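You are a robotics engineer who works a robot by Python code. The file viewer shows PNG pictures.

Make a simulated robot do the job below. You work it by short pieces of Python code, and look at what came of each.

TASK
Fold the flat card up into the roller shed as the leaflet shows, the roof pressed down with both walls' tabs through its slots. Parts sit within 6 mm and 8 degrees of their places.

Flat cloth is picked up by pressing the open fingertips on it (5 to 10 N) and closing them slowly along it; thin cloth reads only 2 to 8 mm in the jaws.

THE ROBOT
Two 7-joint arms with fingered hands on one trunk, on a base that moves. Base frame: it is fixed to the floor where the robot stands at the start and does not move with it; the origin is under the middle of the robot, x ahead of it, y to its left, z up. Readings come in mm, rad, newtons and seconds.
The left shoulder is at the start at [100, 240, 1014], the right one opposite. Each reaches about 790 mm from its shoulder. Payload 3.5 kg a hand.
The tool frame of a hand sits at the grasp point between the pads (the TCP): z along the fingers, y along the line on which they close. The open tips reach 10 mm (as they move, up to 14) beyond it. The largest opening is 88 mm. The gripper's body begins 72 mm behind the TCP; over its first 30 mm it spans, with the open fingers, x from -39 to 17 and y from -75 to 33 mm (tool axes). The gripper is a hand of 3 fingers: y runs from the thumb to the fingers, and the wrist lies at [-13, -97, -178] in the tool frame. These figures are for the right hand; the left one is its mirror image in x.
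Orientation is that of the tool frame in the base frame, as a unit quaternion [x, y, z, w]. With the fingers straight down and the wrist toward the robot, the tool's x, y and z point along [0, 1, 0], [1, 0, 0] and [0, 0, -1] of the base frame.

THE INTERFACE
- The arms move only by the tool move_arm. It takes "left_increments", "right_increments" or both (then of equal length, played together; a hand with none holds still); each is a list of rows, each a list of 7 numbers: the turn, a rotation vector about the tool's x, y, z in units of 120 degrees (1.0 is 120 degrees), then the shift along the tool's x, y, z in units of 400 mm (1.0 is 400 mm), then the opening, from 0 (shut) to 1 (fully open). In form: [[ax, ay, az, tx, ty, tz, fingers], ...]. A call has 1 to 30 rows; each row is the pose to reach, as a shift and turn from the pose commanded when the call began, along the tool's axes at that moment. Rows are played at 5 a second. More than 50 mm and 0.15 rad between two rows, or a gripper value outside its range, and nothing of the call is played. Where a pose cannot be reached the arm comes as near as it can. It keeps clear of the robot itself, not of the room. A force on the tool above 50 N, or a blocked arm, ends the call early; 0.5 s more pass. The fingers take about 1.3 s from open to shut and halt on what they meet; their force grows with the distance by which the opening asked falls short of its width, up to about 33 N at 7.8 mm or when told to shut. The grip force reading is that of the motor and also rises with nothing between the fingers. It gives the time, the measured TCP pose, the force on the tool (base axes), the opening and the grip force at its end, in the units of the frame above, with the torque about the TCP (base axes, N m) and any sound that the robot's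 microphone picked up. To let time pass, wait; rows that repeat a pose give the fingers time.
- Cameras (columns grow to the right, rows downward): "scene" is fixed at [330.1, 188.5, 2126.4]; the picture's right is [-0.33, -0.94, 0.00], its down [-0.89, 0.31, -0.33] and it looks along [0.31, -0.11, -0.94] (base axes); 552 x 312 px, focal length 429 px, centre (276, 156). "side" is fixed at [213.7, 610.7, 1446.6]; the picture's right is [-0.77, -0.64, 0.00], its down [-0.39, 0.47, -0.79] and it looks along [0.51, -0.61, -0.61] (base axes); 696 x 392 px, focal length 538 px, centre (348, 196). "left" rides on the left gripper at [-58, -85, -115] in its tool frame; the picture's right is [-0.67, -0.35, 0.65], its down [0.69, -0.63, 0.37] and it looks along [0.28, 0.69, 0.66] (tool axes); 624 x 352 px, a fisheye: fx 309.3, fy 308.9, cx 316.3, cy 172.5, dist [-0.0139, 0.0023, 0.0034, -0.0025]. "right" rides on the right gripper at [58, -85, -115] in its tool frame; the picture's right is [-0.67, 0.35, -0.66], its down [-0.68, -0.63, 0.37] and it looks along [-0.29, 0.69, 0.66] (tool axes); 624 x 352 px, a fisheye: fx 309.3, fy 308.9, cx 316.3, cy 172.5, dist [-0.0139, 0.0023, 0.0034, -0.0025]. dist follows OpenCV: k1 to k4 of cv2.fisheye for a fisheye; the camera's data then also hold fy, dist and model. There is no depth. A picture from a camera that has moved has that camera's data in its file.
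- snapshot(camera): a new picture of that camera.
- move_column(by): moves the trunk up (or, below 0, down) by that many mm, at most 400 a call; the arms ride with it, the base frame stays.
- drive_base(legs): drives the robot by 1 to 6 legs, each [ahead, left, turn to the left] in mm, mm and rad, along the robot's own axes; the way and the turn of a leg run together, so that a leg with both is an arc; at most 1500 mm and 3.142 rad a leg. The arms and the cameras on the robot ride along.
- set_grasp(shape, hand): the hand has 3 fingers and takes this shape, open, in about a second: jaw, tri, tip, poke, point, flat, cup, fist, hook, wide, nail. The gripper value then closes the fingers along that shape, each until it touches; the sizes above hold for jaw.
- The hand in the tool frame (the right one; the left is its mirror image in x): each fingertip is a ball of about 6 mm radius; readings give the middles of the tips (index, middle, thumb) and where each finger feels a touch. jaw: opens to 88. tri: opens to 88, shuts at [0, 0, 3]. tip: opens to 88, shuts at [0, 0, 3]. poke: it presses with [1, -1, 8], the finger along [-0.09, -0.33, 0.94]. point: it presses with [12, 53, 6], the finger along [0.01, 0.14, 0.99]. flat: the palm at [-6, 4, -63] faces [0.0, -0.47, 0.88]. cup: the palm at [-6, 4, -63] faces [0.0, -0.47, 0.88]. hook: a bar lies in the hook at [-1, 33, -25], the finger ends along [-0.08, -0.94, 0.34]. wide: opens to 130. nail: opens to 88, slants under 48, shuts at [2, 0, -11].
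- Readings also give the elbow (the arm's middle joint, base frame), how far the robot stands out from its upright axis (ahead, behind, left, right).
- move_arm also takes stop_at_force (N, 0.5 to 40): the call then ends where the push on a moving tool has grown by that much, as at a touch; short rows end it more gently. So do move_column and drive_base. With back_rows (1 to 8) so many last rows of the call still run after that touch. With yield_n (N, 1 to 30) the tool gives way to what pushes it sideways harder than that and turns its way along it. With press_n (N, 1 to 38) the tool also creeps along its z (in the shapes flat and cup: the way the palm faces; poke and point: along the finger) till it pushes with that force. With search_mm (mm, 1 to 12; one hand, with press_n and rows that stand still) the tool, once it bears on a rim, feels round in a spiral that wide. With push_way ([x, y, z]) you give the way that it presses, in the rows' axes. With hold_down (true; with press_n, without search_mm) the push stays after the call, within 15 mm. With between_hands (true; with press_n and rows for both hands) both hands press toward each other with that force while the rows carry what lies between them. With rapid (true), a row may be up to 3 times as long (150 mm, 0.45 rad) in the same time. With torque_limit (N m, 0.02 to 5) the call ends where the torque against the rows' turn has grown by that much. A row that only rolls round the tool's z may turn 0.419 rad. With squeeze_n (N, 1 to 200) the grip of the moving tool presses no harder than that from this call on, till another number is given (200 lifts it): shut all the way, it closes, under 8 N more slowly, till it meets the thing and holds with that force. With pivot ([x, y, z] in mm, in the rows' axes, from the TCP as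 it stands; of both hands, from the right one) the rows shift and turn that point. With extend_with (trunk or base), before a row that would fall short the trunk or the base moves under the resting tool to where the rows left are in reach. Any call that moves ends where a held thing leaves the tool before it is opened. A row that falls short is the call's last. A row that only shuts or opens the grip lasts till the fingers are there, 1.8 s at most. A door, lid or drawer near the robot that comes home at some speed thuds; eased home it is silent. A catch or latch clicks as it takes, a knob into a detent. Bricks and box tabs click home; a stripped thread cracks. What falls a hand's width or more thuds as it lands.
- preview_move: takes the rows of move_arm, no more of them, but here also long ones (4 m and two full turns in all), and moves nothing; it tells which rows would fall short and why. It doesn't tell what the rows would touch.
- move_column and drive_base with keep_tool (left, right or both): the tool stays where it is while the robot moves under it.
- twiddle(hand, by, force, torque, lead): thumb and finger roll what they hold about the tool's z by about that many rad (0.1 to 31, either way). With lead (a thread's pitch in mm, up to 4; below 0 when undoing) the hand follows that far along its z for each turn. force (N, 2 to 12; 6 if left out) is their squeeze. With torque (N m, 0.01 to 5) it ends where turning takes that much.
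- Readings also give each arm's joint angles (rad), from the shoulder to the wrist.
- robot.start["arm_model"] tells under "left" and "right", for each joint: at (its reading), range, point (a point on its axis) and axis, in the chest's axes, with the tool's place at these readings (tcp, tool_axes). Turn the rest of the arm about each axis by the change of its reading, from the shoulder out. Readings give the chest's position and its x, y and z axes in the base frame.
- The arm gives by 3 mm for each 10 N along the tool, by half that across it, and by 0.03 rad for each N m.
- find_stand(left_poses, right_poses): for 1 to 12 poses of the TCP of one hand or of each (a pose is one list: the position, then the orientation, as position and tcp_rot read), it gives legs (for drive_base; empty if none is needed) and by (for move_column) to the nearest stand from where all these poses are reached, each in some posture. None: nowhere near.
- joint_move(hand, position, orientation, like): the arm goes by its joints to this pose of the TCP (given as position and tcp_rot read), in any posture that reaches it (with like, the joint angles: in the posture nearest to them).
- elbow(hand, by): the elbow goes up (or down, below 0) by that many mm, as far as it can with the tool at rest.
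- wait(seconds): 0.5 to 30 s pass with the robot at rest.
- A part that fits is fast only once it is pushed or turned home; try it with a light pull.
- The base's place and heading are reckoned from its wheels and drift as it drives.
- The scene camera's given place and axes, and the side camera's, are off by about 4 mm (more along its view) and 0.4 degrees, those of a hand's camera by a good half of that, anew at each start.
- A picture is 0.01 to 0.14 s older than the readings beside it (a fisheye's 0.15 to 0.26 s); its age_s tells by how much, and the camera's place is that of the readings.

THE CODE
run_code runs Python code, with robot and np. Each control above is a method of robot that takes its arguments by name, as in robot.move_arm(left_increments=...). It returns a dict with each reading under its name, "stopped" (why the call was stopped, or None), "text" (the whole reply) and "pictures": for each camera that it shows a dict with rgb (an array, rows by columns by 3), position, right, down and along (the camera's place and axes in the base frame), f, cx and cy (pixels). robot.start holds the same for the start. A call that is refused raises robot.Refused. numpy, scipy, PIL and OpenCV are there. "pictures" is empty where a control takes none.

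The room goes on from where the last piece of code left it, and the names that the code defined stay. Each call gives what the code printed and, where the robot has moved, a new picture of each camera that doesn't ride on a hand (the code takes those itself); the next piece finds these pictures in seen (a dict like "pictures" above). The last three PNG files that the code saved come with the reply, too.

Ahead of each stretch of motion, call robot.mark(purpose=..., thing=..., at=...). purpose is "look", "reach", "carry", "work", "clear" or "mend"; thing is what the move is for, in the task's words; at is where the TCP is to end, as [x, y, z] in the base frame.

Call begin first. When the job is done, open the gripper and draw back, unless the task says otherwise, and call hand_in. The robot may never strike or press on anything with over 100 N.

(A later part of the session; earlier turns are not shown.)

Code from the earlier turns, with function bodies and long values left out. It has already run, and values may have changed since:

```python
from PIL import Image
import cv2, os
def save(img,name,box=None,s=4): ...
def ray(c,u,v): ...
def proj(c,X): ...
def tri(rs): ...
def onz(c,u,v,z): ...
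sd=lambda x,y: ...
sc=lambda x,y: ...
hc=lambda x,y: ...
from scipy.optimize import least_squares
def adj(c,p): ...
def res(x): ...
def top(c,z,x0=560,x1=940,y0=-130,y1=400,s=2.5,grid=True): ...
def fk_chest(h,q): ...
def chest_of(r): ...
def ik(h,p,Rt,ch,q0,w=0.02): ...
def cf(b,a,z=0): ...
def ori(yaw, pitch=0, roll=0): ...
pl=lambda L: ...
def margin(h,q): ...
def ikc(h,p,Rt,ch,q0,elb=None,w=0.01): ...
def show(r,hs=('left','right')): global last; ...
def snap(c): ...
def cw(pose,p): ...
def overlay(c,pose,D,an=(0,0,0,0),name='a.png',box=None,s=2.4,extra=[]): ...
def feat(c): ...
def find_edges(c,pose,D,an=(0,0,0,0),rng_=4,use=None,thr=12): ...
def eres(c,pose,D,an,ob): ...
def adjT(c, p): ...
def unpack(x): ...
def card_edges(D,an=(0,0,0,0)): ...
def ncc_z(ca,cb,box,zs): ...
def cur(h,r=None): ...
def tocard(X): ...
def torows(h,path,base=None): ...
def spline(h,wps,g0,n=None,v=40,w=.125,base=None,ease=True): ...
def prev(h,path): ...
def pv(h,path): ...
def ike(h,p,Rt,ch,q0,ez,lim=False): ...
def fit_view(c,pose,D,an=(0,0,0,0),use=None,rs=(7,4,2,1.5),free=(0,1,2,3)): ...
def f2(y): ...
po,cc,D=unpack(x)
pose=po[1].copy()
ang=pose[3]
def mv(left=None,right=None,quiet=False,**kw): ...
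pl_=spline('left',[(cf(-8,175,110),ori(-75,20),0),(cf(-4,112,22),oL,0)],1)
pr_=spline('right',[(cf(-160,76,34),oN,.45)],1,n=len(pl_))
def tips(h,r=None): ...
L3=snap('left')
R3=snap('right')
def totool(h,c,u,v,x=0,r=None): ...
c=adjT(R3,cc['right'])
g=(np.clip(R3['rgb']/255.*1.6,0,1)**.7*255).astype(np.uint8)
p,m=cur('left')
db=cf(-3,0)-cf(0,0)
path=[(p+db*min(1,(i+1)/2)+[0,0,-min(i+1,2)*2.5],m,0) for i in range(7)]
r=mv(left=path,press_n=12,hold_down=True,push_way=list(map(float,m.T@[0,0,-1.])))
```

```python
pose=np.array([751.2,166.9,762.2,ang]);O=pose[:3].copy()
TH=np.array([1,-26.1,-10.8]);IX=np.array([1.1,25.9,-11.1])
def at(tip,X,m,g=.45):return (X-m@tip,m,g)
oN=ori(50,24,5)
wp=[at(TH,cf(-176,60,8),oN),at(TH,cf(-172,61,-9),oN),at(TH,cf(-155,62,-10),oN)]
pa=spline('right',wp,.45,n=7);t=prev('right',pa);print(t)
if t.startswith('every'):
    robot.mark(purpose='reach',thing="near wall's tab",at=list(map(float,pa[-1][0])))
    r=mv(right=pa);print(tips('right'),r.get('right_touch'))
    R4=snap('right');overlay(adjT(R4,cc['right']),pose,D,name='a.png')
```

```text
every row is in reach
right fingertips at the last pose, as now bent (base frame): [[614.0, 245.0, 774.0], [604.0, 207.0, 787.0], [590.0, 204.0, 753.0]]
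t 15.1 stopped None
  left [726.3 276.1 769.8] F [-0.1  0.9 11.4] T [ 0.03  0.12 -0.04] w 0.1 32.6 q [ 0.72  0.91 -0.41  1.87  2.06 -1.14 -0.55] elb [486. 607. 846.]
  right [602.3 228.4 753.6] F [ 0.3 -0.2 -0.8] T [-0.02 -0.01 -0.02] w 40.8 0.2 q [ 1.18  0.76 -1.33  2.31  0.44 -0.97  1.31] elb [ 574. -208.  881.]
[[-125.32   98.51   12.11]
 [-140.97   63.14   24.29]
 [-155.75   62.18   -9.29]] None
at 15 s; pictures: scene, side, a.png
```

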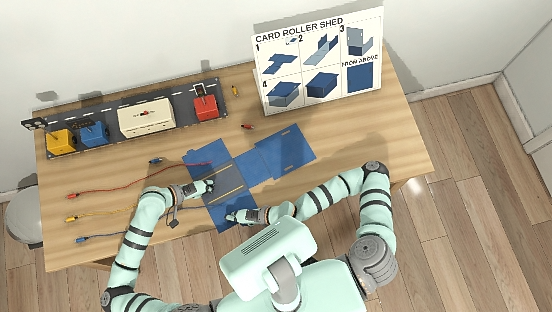

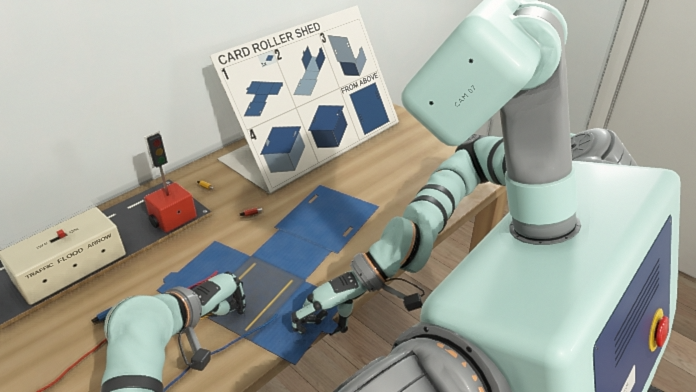

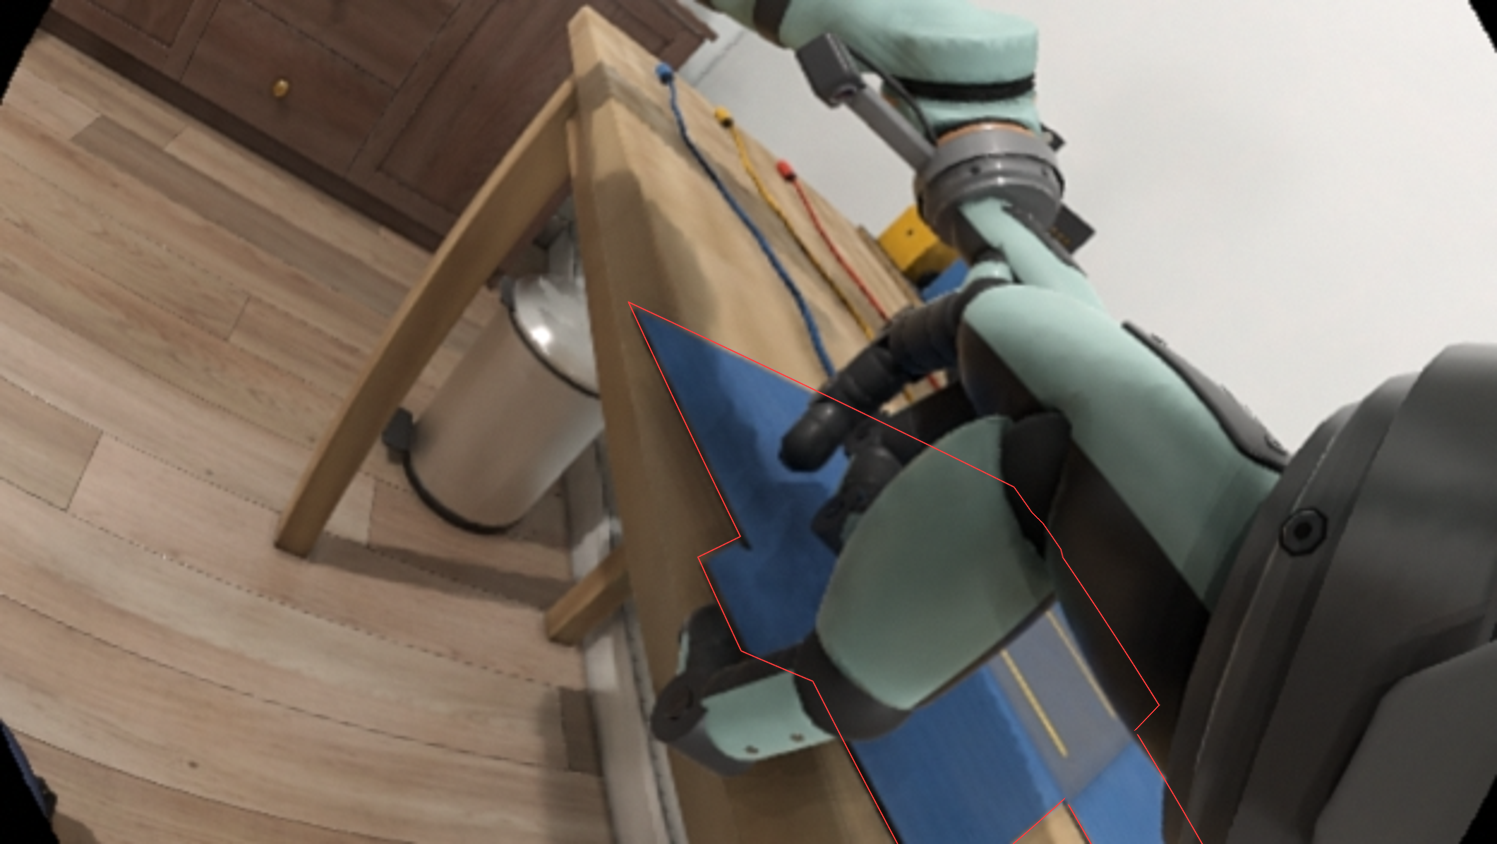

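```python
def wallpt(s,th,r,a,d=7.5):
    t=np.radians(th);return cf(s*(60+r*np.cos(t)+d*np.sin(t)),a,-.75+r*np.sin(t)-d*np.cos(t))
def near_wp(th):
    r_=np.interp(th,[0,30,60,90,130],[94,90,81,76,76]);a_=np.interp(th,[0,30,90,130],[62,60,34,30])
    o=ori(np.interp(th,[0,30,90,130],[50,48,22,15]),np.interp(th,[0,30,90],[24,18,8]),5)
    return at(TH,wallpt(-1,th,r_,a_),o)
print(prev('right',[near_wp(t) for t in range(5,130,8)]))
pa=[near_wp(t) for t in(2,6,12,19,26,33,39,43,45)]
robot.mark(purpose='work',thing='near wall of the card',at=list(map(float,near_wp(105)[0])))
r=mv(right=pa+[pa[-1]]*2,stop_at_force=10);print(tips('right'),r.get('right_touch'),r.get('right_mean force'),r.get('left_mean force'))
R5=snap('right');L5=snap('left');overlay(adjT(R5,cc['right']),pose,D,(45,0,0,0),name='a.png')
poseL=pose+[-3,0,0,0];overlay(adjT(L5,cc['left']),poseL,D,(45,0,0,0),name='b.png')
```

```text
every row is in reach
right fingertips at the last pose, as now bent (base frame): [[772.0, 215.0, 836.0], [747.0, 191.0, 859.0], [726.0, 193.0, 829.0]]
t 18.7 stopped None
  left [726.3 276.  769.7] F [-0.4 -0.1 11.6] T [0.   0.11 0.  ] w 0.1 33.3 q [ 0.72  0.9  -0.41  1.87  2.06 -1.14 -0.55] elb [481. 604. 845.]
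  right [637.2 221.  814.5] F [ 0.8 -0.1 -1.2] T [ 0.02 -0.04 -0.03] w 41.3 0.1 q [ 1.44  0.76 -1.24  2.33  0.88 -1.27  1.5 ] elb [ 613. -188.  947.]
[[ -87.94   85.74   70.05]
 [-107.33   54.73   87.56]
 [-127.37   53.67   57.08]] [None, None, [2.0, -22.2, -14.3]] [-0.3, 0.06, -0.3] [0.24, 0.32, 11.8]
at 19 s; pictures: scene, side, a.png, b.png
```

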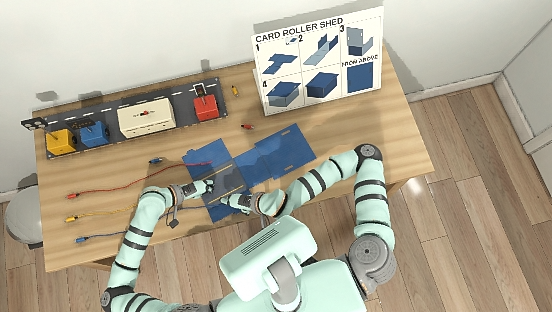

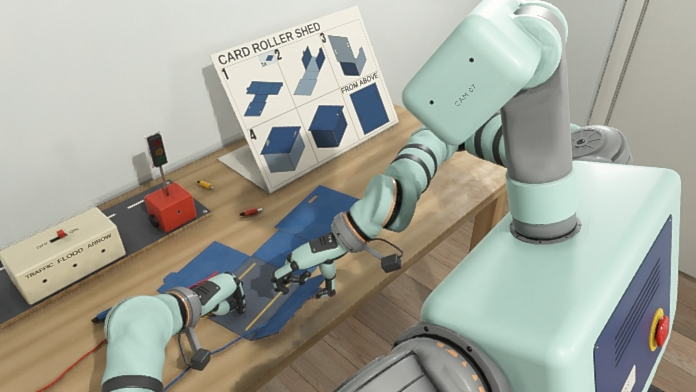

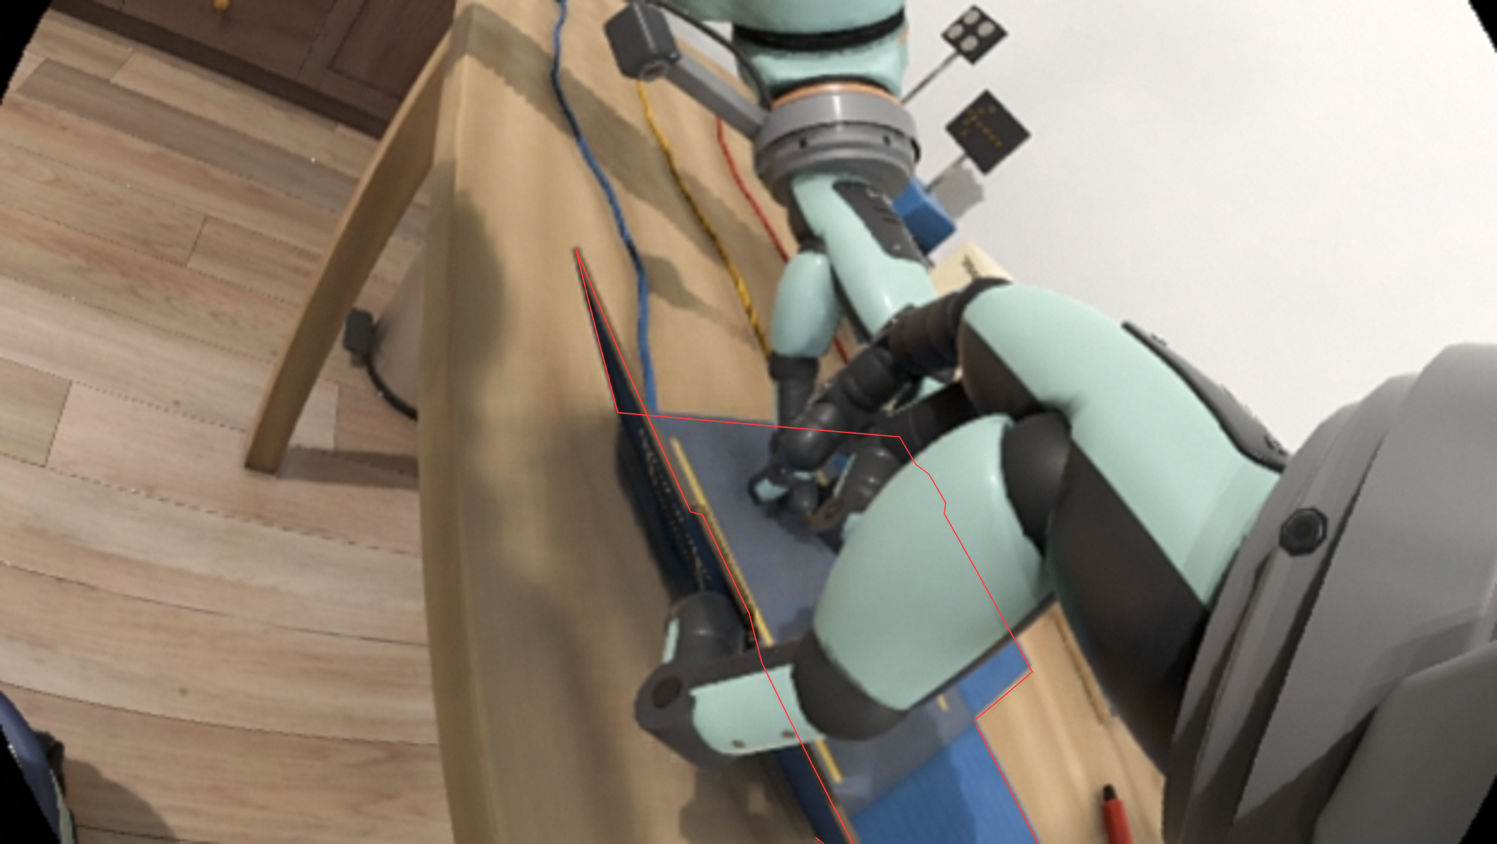

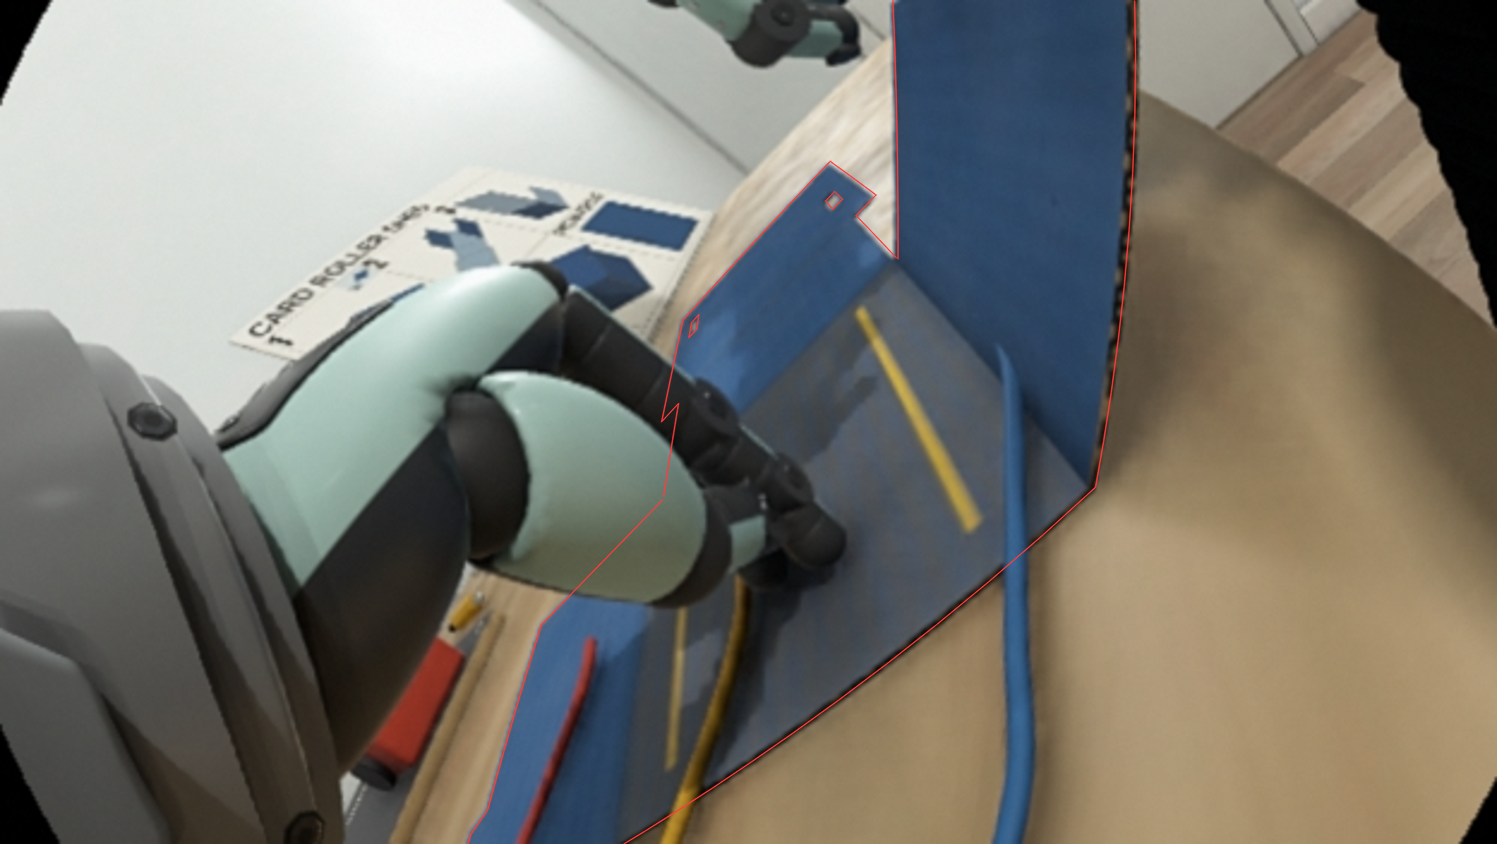

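```python
pa=[near_wp(t) for t in(49,57,66,75,84,92,99,104,107,108)]
r=mv(right=pa+[pa[-1]]);print(tips('right'),r.get('right_touch'))
R6=snap('right');L6=snap('left')
pa=[near_wp(t) for t in(105,99,92,85,80,78)]
r=mv(right=pa+[pa[-1]]);print(tips('right'),r.get('right_touch'))
R7=snap('right');L7=snap('left')
overlay(adjT(L6,cc['left']),poseL,D,(108,0,0,0),name='a.png');overlay(adjT(L7,cc['left']),poseL,D,(90,0,0,0),name='b.png');overlay(adjT(R7,cc['right']),pose,D,(90,0,0,0),name='c.png')
```

```text
t 21.1 stopped None
  left [726.4 276.  769.8] F [ 0.3  0.6 10.2] T [0.01 0.09 0.  ] w 0.1 33.1 q [ 0.72  0.91 -0.41  1.88  2.06 -1.13 -0.55] elb [484. 606. 845.]
  right [727.5 206.6 829.9] F [ 0.1 -1.5  0.4] T [0.05 0.   0.01] w 41.4 0.0 q [ 1.6   0.72 -1.22  2.08  1.15 -1.5   1.75] elb [ 631. -162.  984.]
[[  5.52  50.84  82.28]
 [-21.6   30.3  104.35]
 [-44.39  35.84  76.4 ]] [None, None, [1.3, -22.0, -5.2]]
t 23.2 stopped None
  left [726.4 275.9 769.8] F [-0.3  0.1 10.9] T [ 0.    0.12 -0.01] w 0.1 32.9 q [ 0.72  0.91 -0.41  1.88  2.06 -1.13 -0.55] elb [484. 606. 845.]
  right [686.5 207.4 828. ] F [-0.6 -0.8  0.6] T [-0.02  0.02  0.  ] w 41.7 0.2 q [ 1.55  0.76 -1.22  2.22  1.09 -1.46  1.69] elb [ 627. -176.  974.]
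[[-36.8   60.94  81.34]
 [-61.44  36.34 102.11]
 [-83.2   37.08  72.62]] None
at 23 s; pictures: scene, side, a.png, b.png, c.png
```

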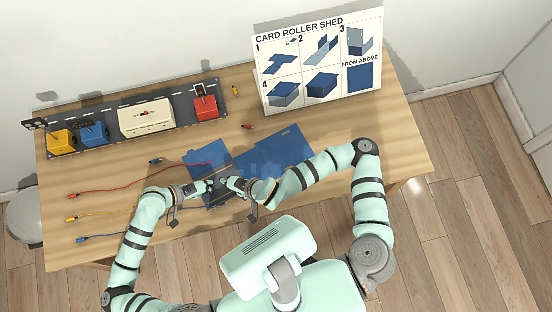

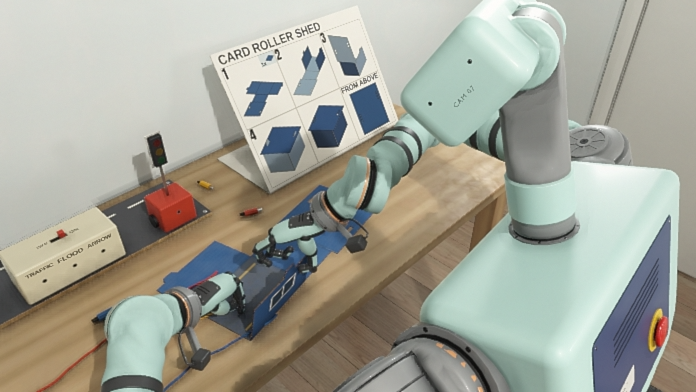

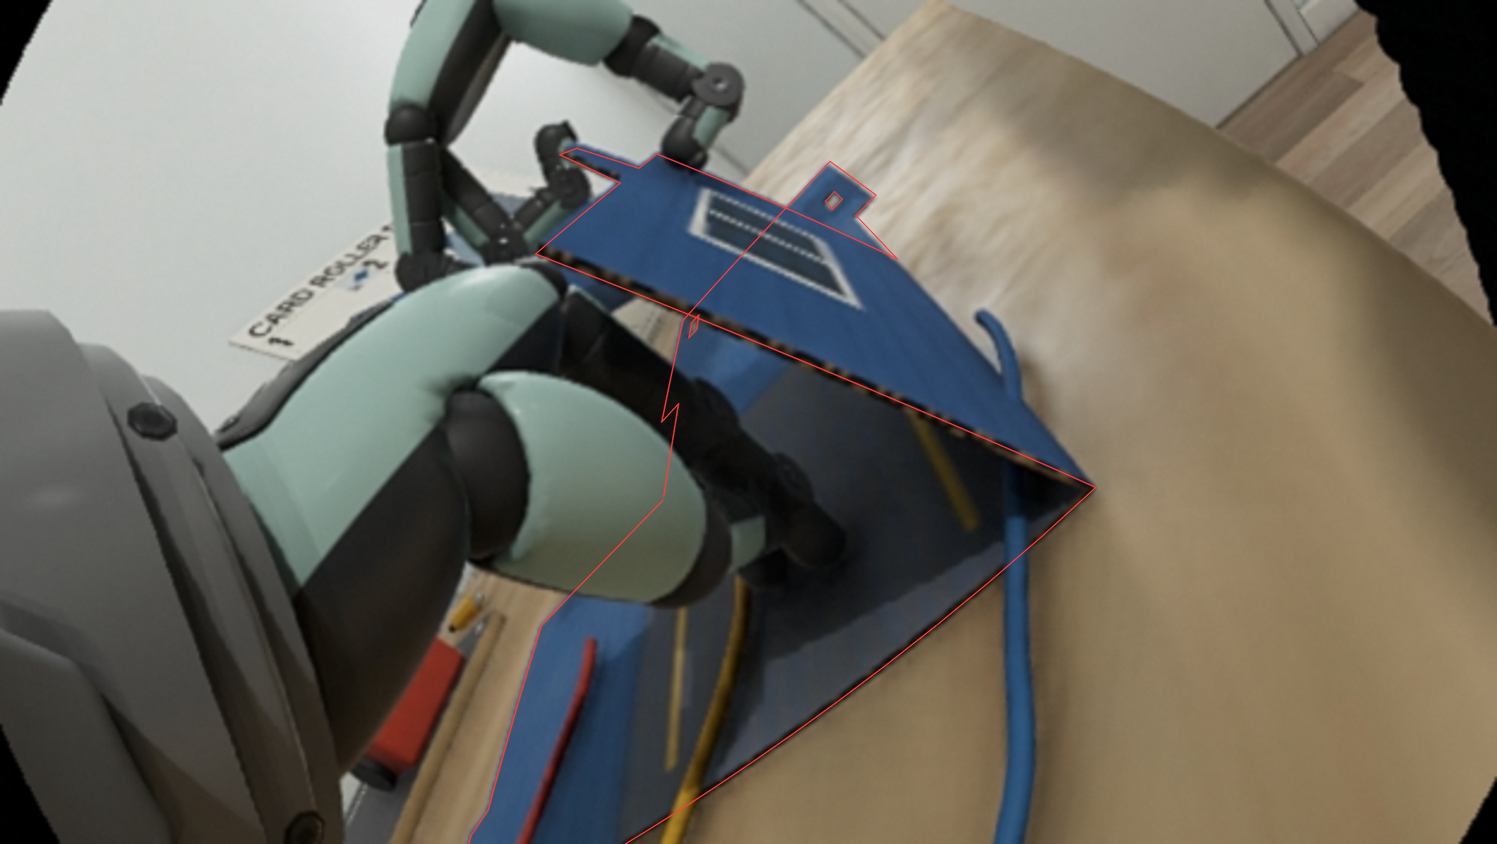

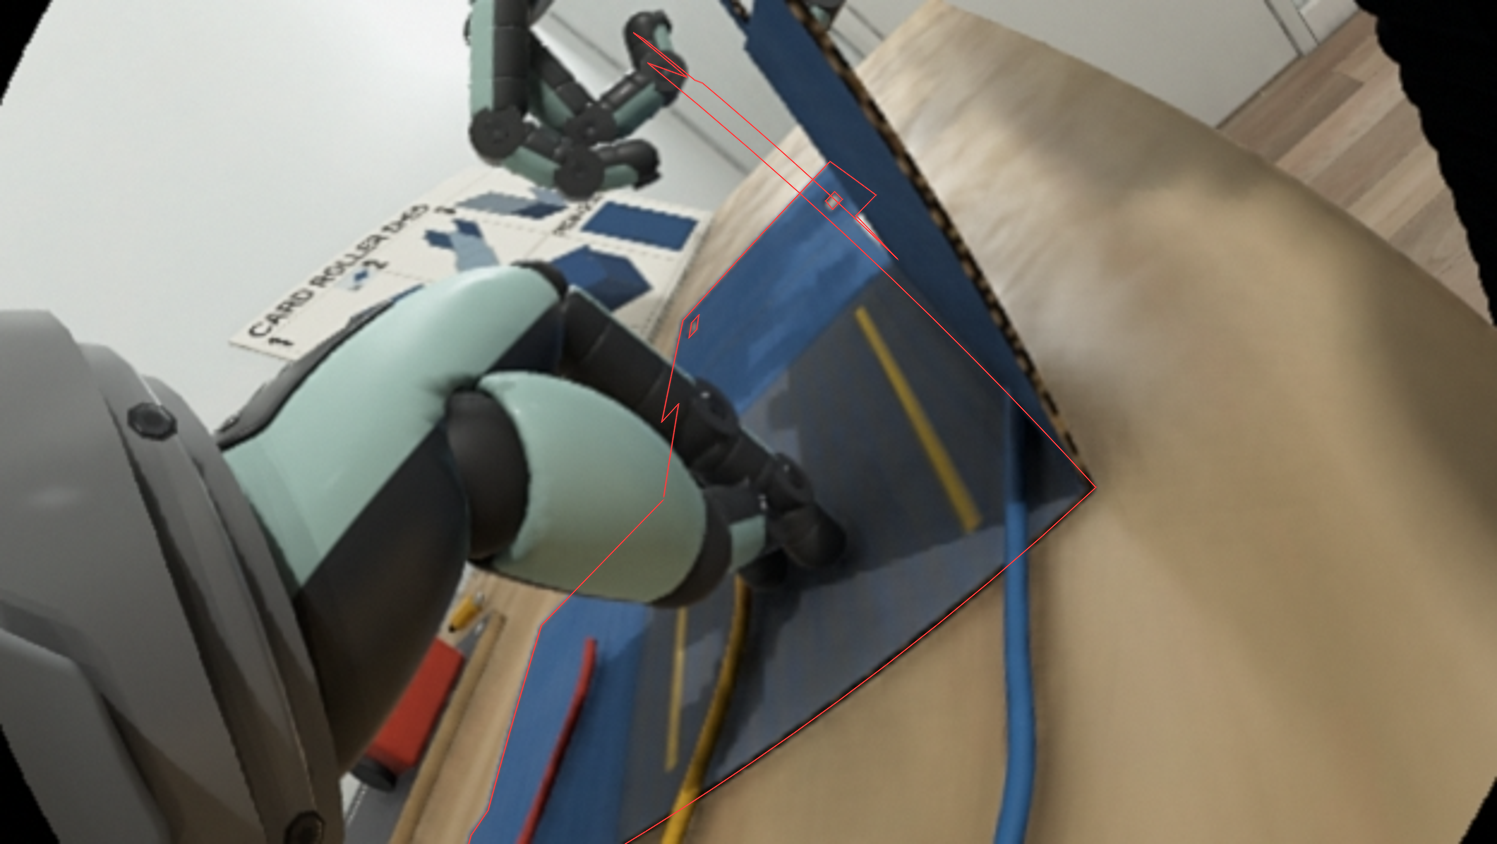

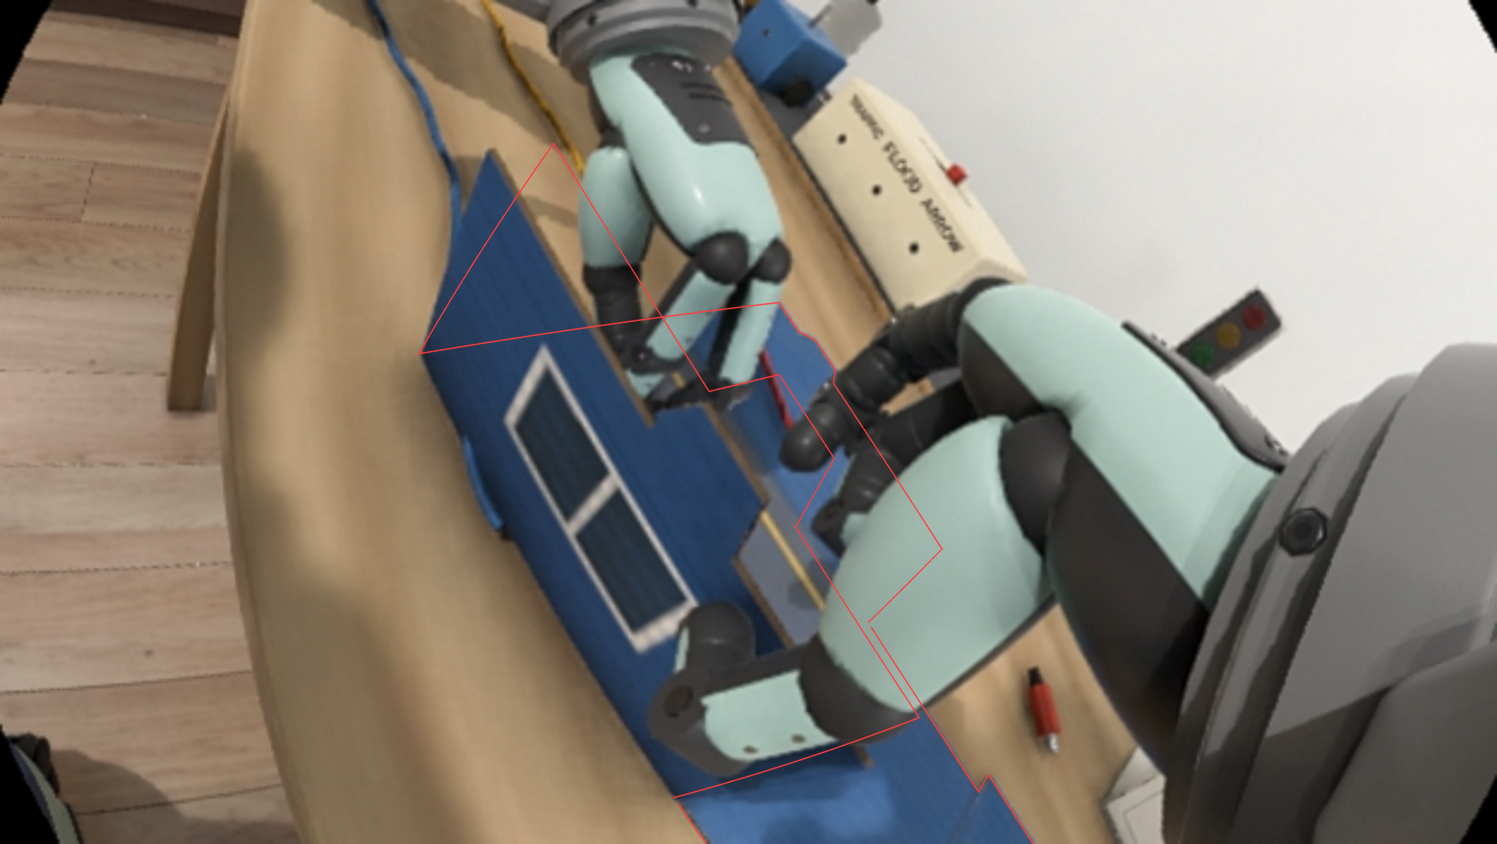

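```python
def wang(c,pose_,s,r_,a_,uv,k=2.4):
    def g(t):return proj(c,cw(pose_,[s*(60+r_*np.cos(t[0])),a_,-.75+r_*np.sin(t[0])]))[0]-np.array(uv)/k
    o=least_squares(g,[1.5]);return round(float(np.degrees(o.x[0])),1),o.fun.round(1)
print(wang(adjT(L6,cc['left']),poseL,-1,85,148,(537,251)))
print(wang(adjT(R7,cc['right']),pose,-1,85,148,(492,149)),wang(adjT(R7,cc['right']),pose,-1,85,0,(868,765)),wang(adjT(R7,cc['right']),pose,-1,100.6,52.3,(767,502)))
r=robot.wait(seconds=1);show(r);print(r['text'][:900])
L8=snap('left');R8=snap('right')
overlay(adjT(L8,cc['left']),poseL,D,(79,0,0,0),name='a.png',box=(170,0,480,220),s=5)
overlay(adjT(R8,cc['right']),pose,D,(79,0,0,0),name='b.png',box=(150,40,450,352),s=4)
```

```text
(107.2, array([1.1, 0.4]))
(78.2, array([-0.1, -1.1])) (78.0, array([2., 2.])) (78.1, array([-1.2, -2.2]))
t 24.2 stopped None
  left [726.4 275.9 769.8] F [-0.2  0.  11.8] T [ 0.    0.09 -0.02] w 0.1 32.6 q [ 0.72  0.91 -0.41  1.88  2.06 -1.13 -0.55] elb [484. 606. 845.]
  right [686.4 207.5 828. ] F [-0.1  0.6  0.7] T [-0.01 -0.03  0.04] w 41.7 0.1 q [ 1.55  0.75 -1.22  2.22  1.09 -1.46  1.69] elb [ 627. -176.  974.]
t: 24.2
left_position: [726.4, 275.9, 769.8]
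left_tcp_rot: [0.973, 0.077, 0.017, 0.217]
left_wrist_force: [-0.2, 0.0, 11.8]
left_mean force: [-0.23, 0.08, 10.8]
left_still pressing with: 12
left_wrist_torque: [0.0, 0.09, -0.02]
left_grip_width: 0.1
left_grip_force: 32.6
left_shape: jaw
left_fingertips: [[-5.5, -4.2, 0.9], [9.6, 2.1, 1.4], [0.8, 8.2, -2.5]]
left_touch: [[-6.2, -1.1, 1.6], -, -]
left_joint angles: [0.721, 0.908, -0.412, 1.876, 2.065, -1.134, -0.545]
left_elbow: [484.4, 606.4, 844.8]
right_position: [686.4, 207.5, 828.0]
right_tcp_rot: [0.447, 0.889, 0.098, 0.002]
right_wrist_force: [-0.1, 0.6, 0.7]
right_mean force: [-0.29, -0.26, 0.25]
right_wrist_torque: [-0.01, -0.03, 0.04]
right_grip_width: 41.7
right_grip_force: 0.1
right_shape: nail
right_fingertips: [[1.1, 25.9, -11.1], [-7.2, -3.1, -38.2], [1.2, -27.0, -11.7]]
right_joint angles: [1.555, 0.754, -1.215, 2.218, 1.089
at 24 s; pictures: scene, side, a.png, b.png
```

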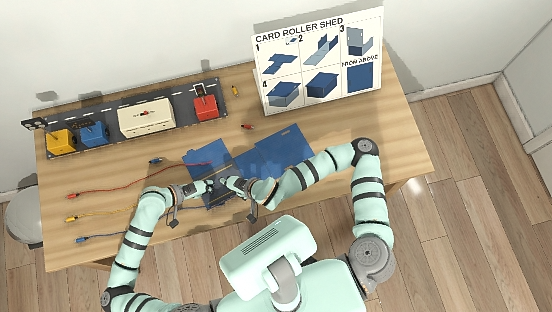

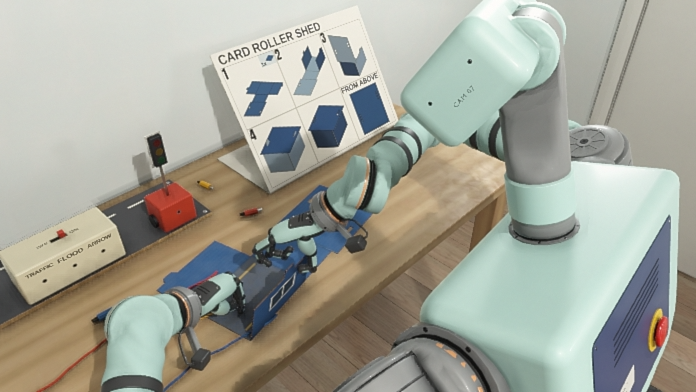

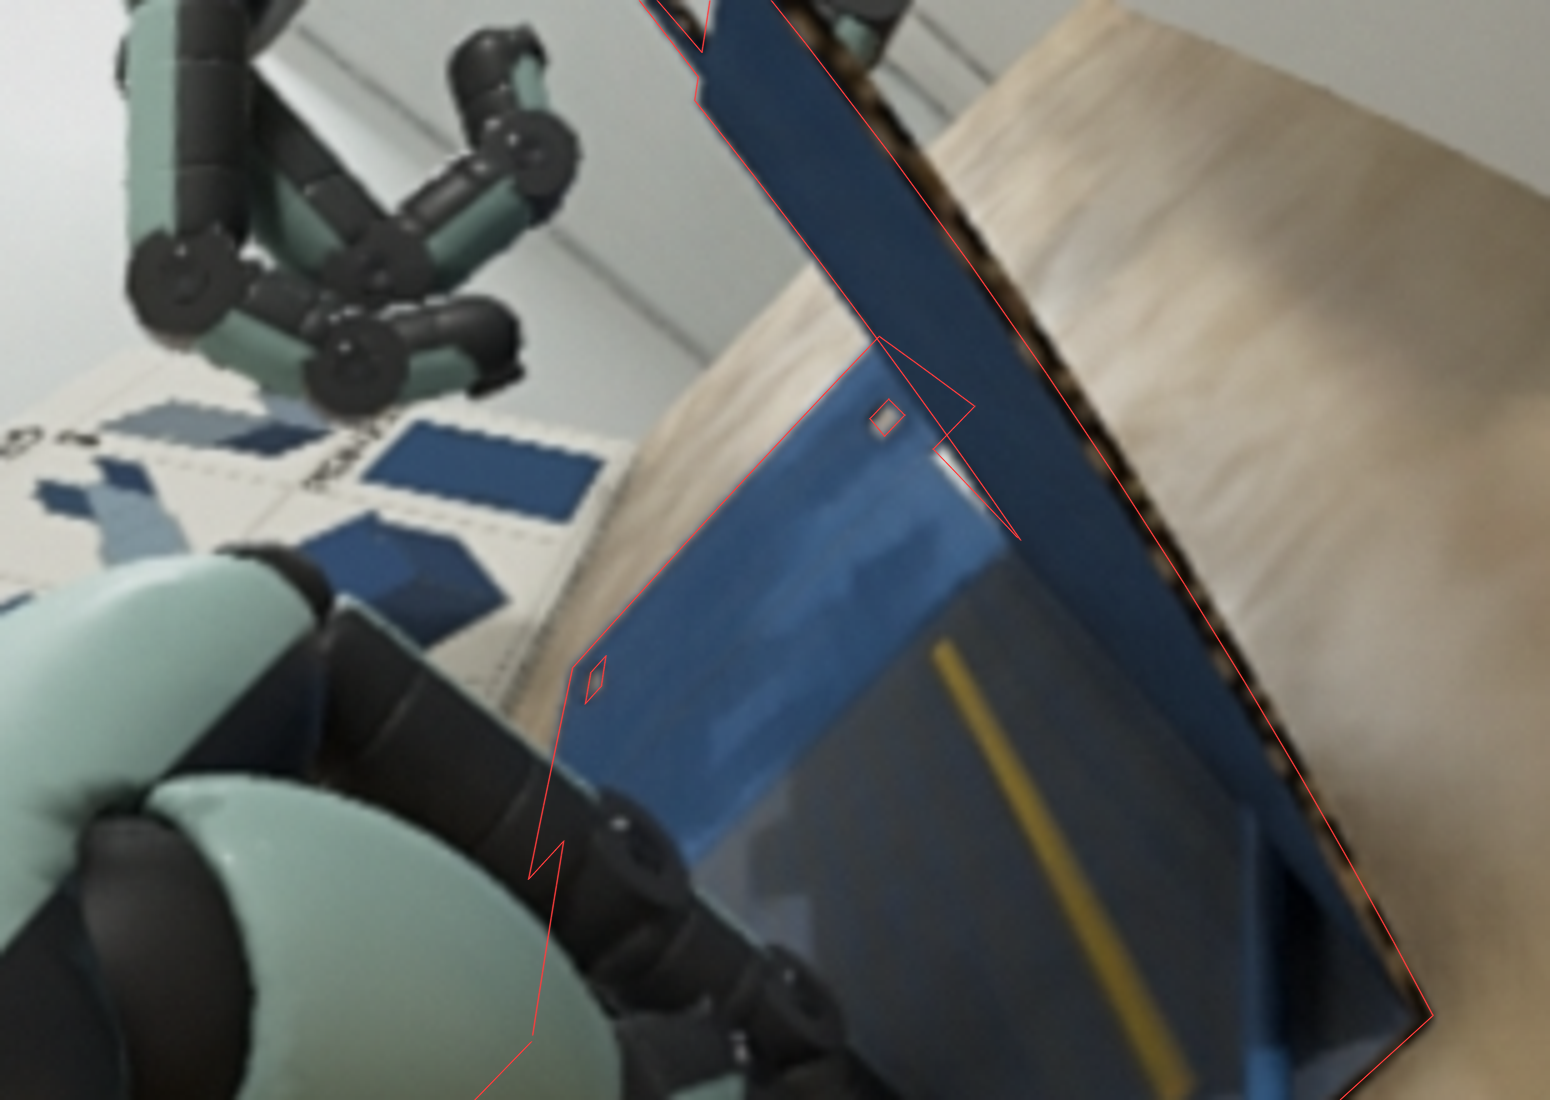

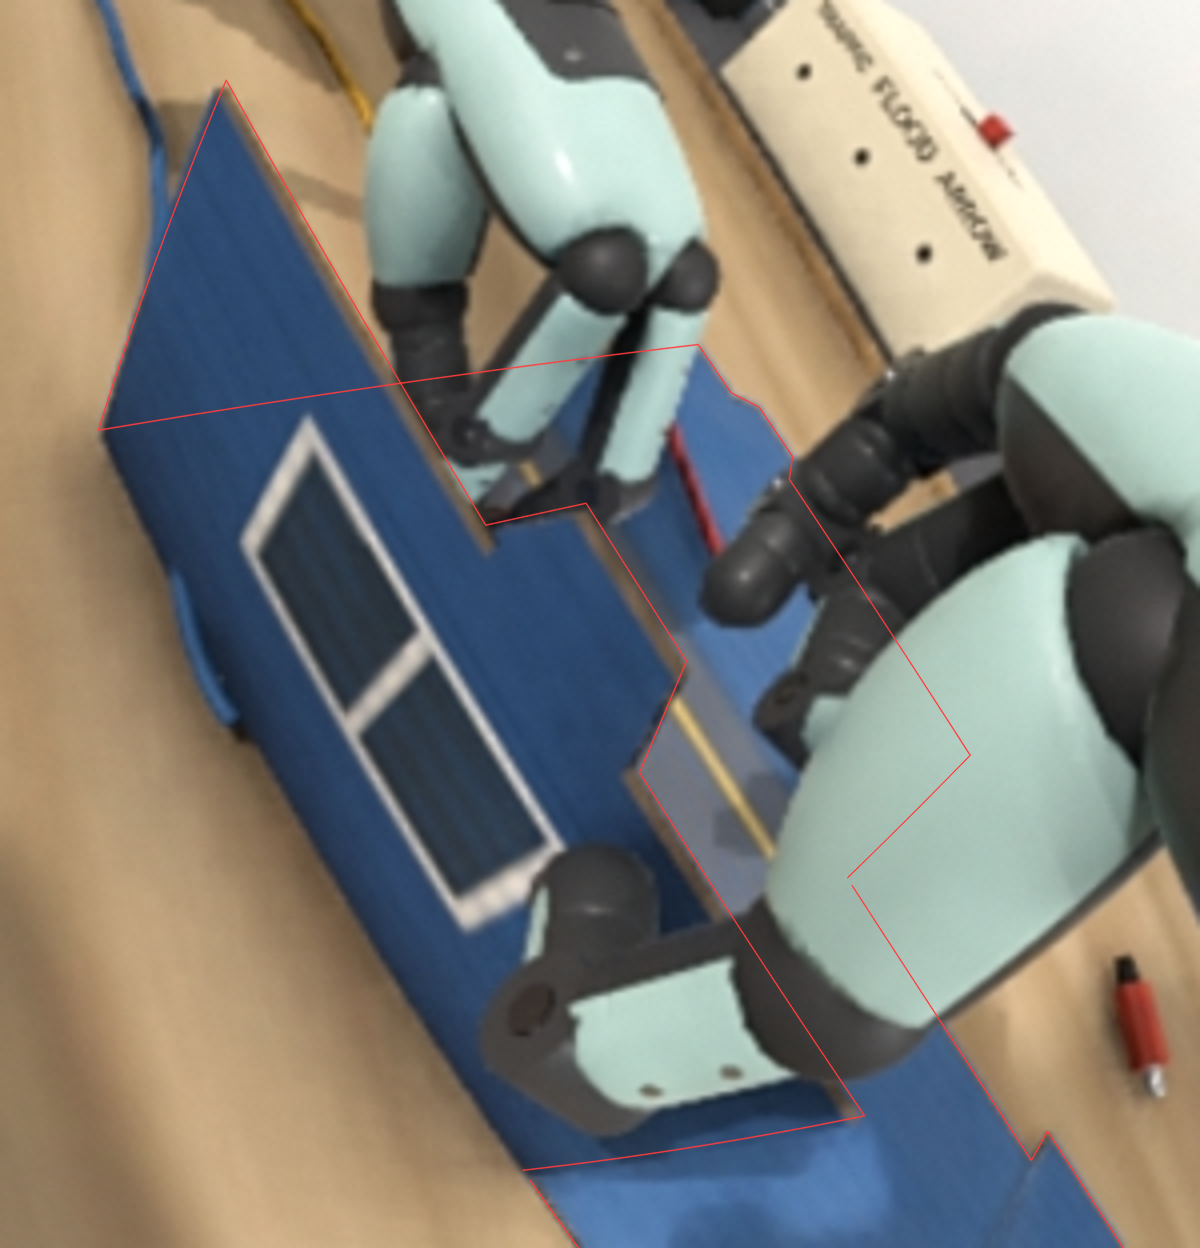

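```python
def near_rel(th):
    p,m,g=near_wp(80);return at(TH,wallpt(-1,th,77,38),m)
pa=[near_rel(t) for t in(74,68,62,59)]
r=mv(right=pa+[pa[-1]]);print(tips('right'),r.get('right_touch'))
L9=snap('left');R9=snap('right')
overlay(adjT(L9,cc['left']),poseL,D,(72,0,0,0),name='a.png')
overlay(adjT(R9,cc['right']),pose,D,(72,0,0,0),name='b.png')
```

```text
t 25.4 stopped None
  left [726.4 275.9 769.8] F [-0.8  1.2 11.2] T [-0.03  0.1   0.03] w 0.1 33.2 q [ 0.72  0.91 -0.41  1.88  2.06 -1.13 -0.55] elb [484. 606. 845.]
  right [660.8 203.7 817.6] F [ 0.2  0.6 -0.1] T [ 0.03 -0.01 -0.01] w 41.7 0.0 q [ 1.52  0.74 -1.24  2.3   1.06 -1.54  1.8 ] elb [ 622. -174.  963.]
[[ -62.44   60.87   70.78]
 [ -87.23   36.53   91.68]
 [-109.29   37.75   62.42]] None
at 25 s; pictures: scene, side, a.png, b.png
```

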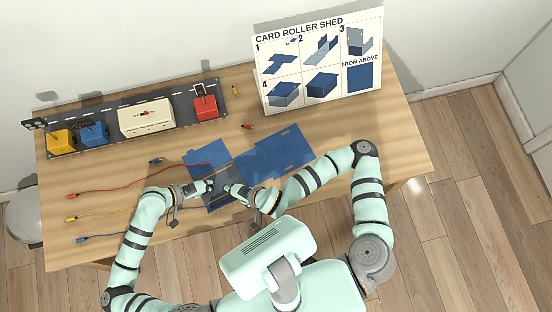

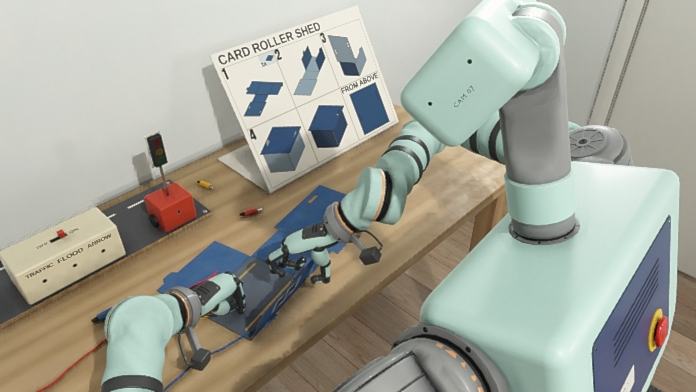

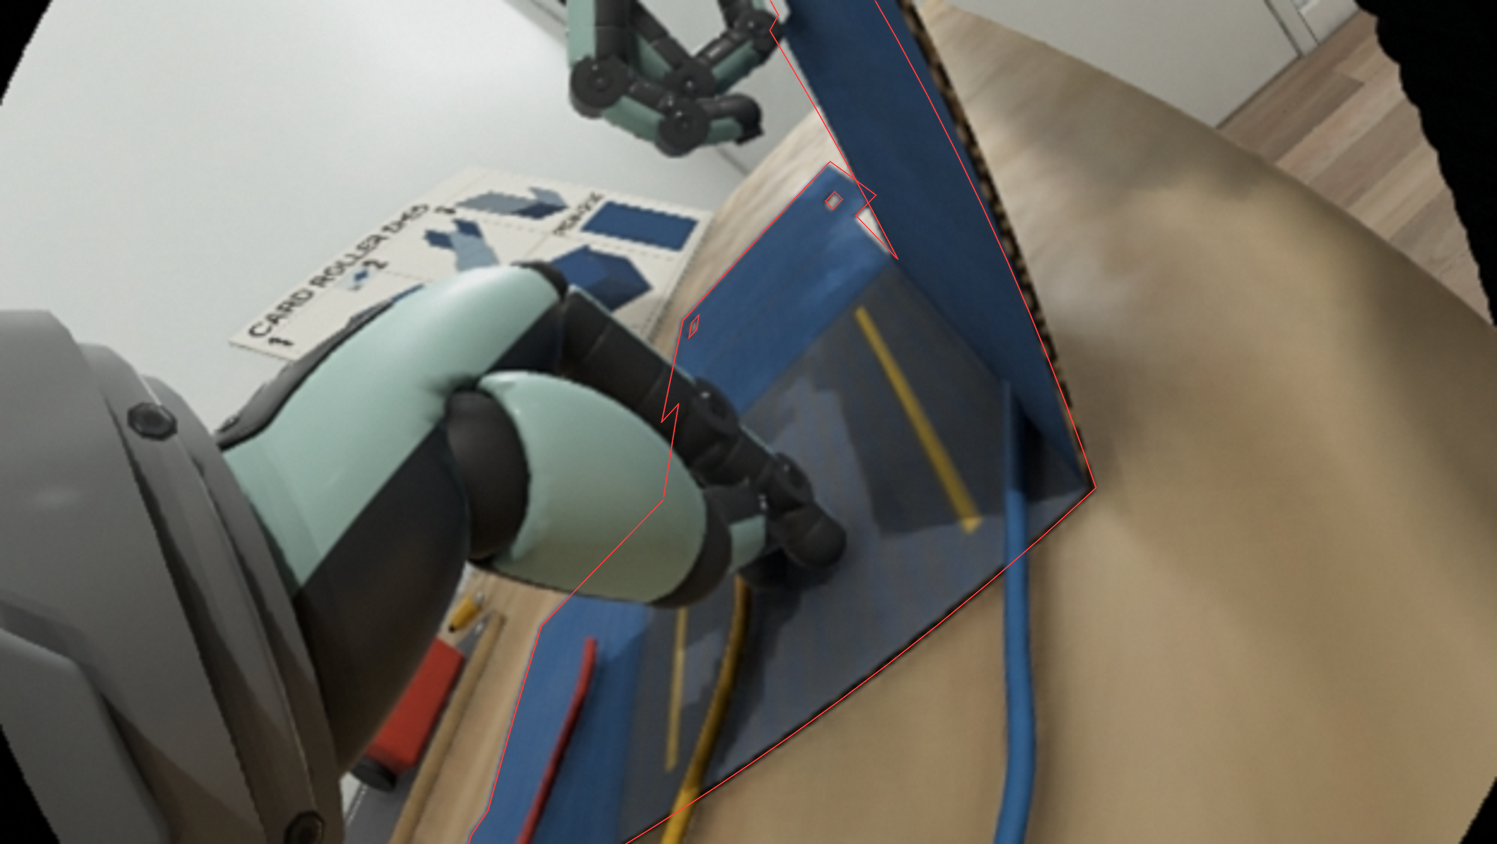

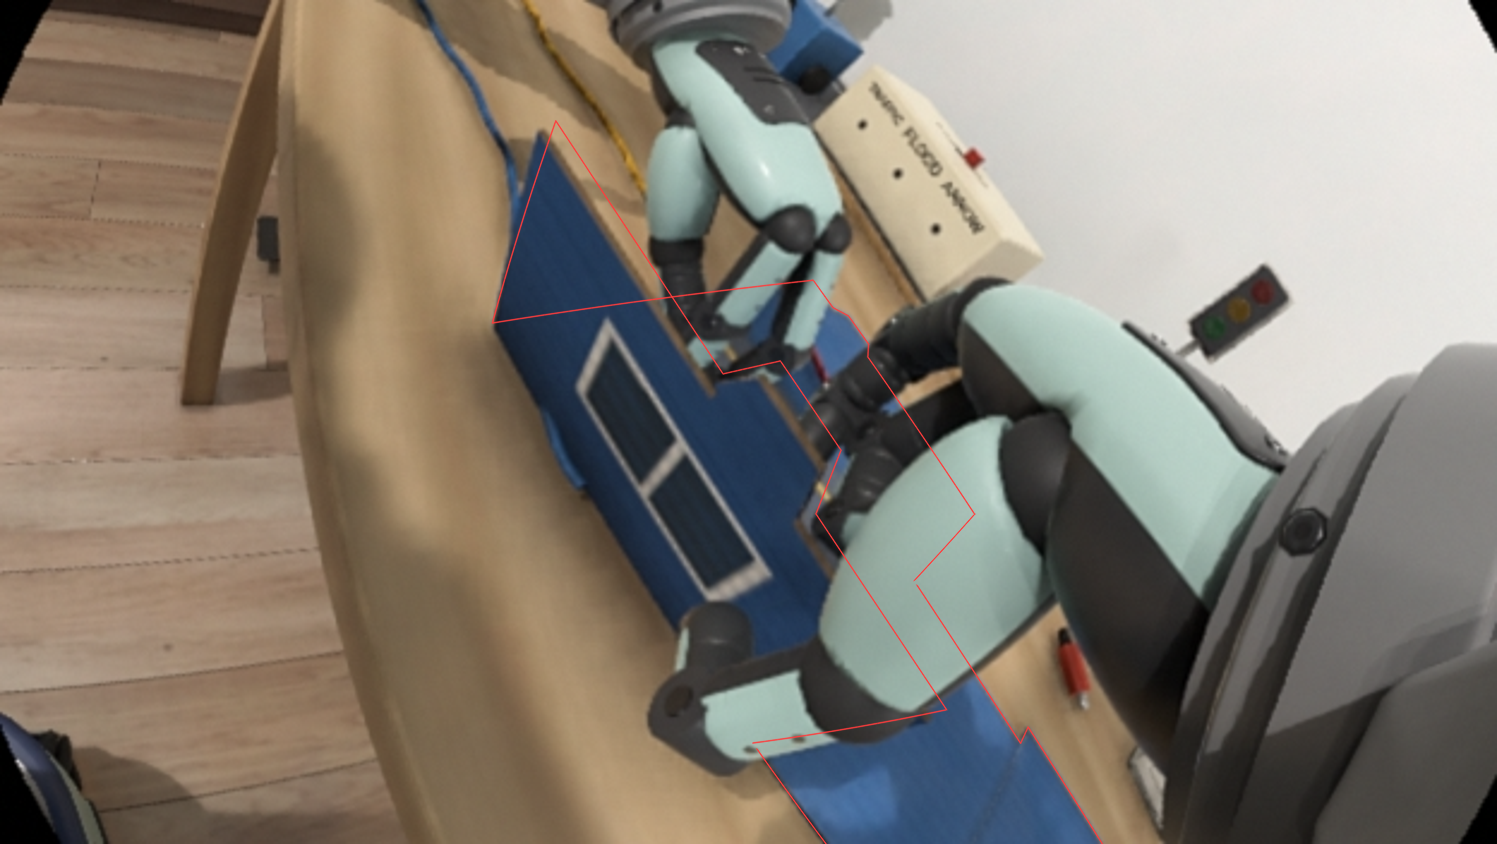

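```python
def fan(c,pose_,s,angs,name,box,sc=5,aa=(148,),gain=1.):
    g=(np.clip(c['rgb']/255.*gain,0,1)**.8*255).astype(np.uint8)
    im=np.array(Image.fromarray(g).crop(box).resize((int((box[2]-box[0])*sc),int((box[3]-box[1])*sc)),Image.BICUBIC))
    for th in angs:
        t=np.radians(th)
        for a_ in aa:
            for r_ in(0,30,50,65,75,85):
                uv=(proj(c,cw(pose_,[s*(HB+r_*np.cos(t)),a_,HZ+r_*np.sin(t)]))[0]-box[:2])*sc-.5
                cv2.circle(im,(int(round(uv[0])),int(round(uv[1]))),2,(255,0,0),-1)
                if r_==65:cv2.putText(im,str(th),(int(uv[0])+3,int(uv[1])+4),0,.4,(255,255,0))
    Image.fromarray(im).save(name)
HB=59.5;HZ=-.75
cL=adjT(L9,cc['left']);cR=adjT(R9,cc['right'])
uf=lambda n,i:n in('base','far','back','roof')
print(fit_view(cL,poseL,D,(69,0,0,0),use=uf,rs=(3,2,1.5)),fit_view(cR,pose,D,(69,0,0,0),use=uf,rs=(3,2,1.5)))
fan(cL,poseL,-1,range(63,76,3),'a.png',(340,0,480,215),6)
fan(adjT(L6,cc['left']),poseL,-1,range(101,114,3),'b.png',(210,70,480,215),5)
fan(cR,pose,-1,range(63,76,3),'c.png',(190,35,290,145),10)
```

```text
(array([749.52, 167.85, 762.17,   0.16]), 97, np.float64(0.1741033080851702)) (array([750.02, 165.09, 762.69,   0.16]), 33, np.float64(0.09778985656806866))
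at 25 s; pictures: a.png, b.png, c.png
```

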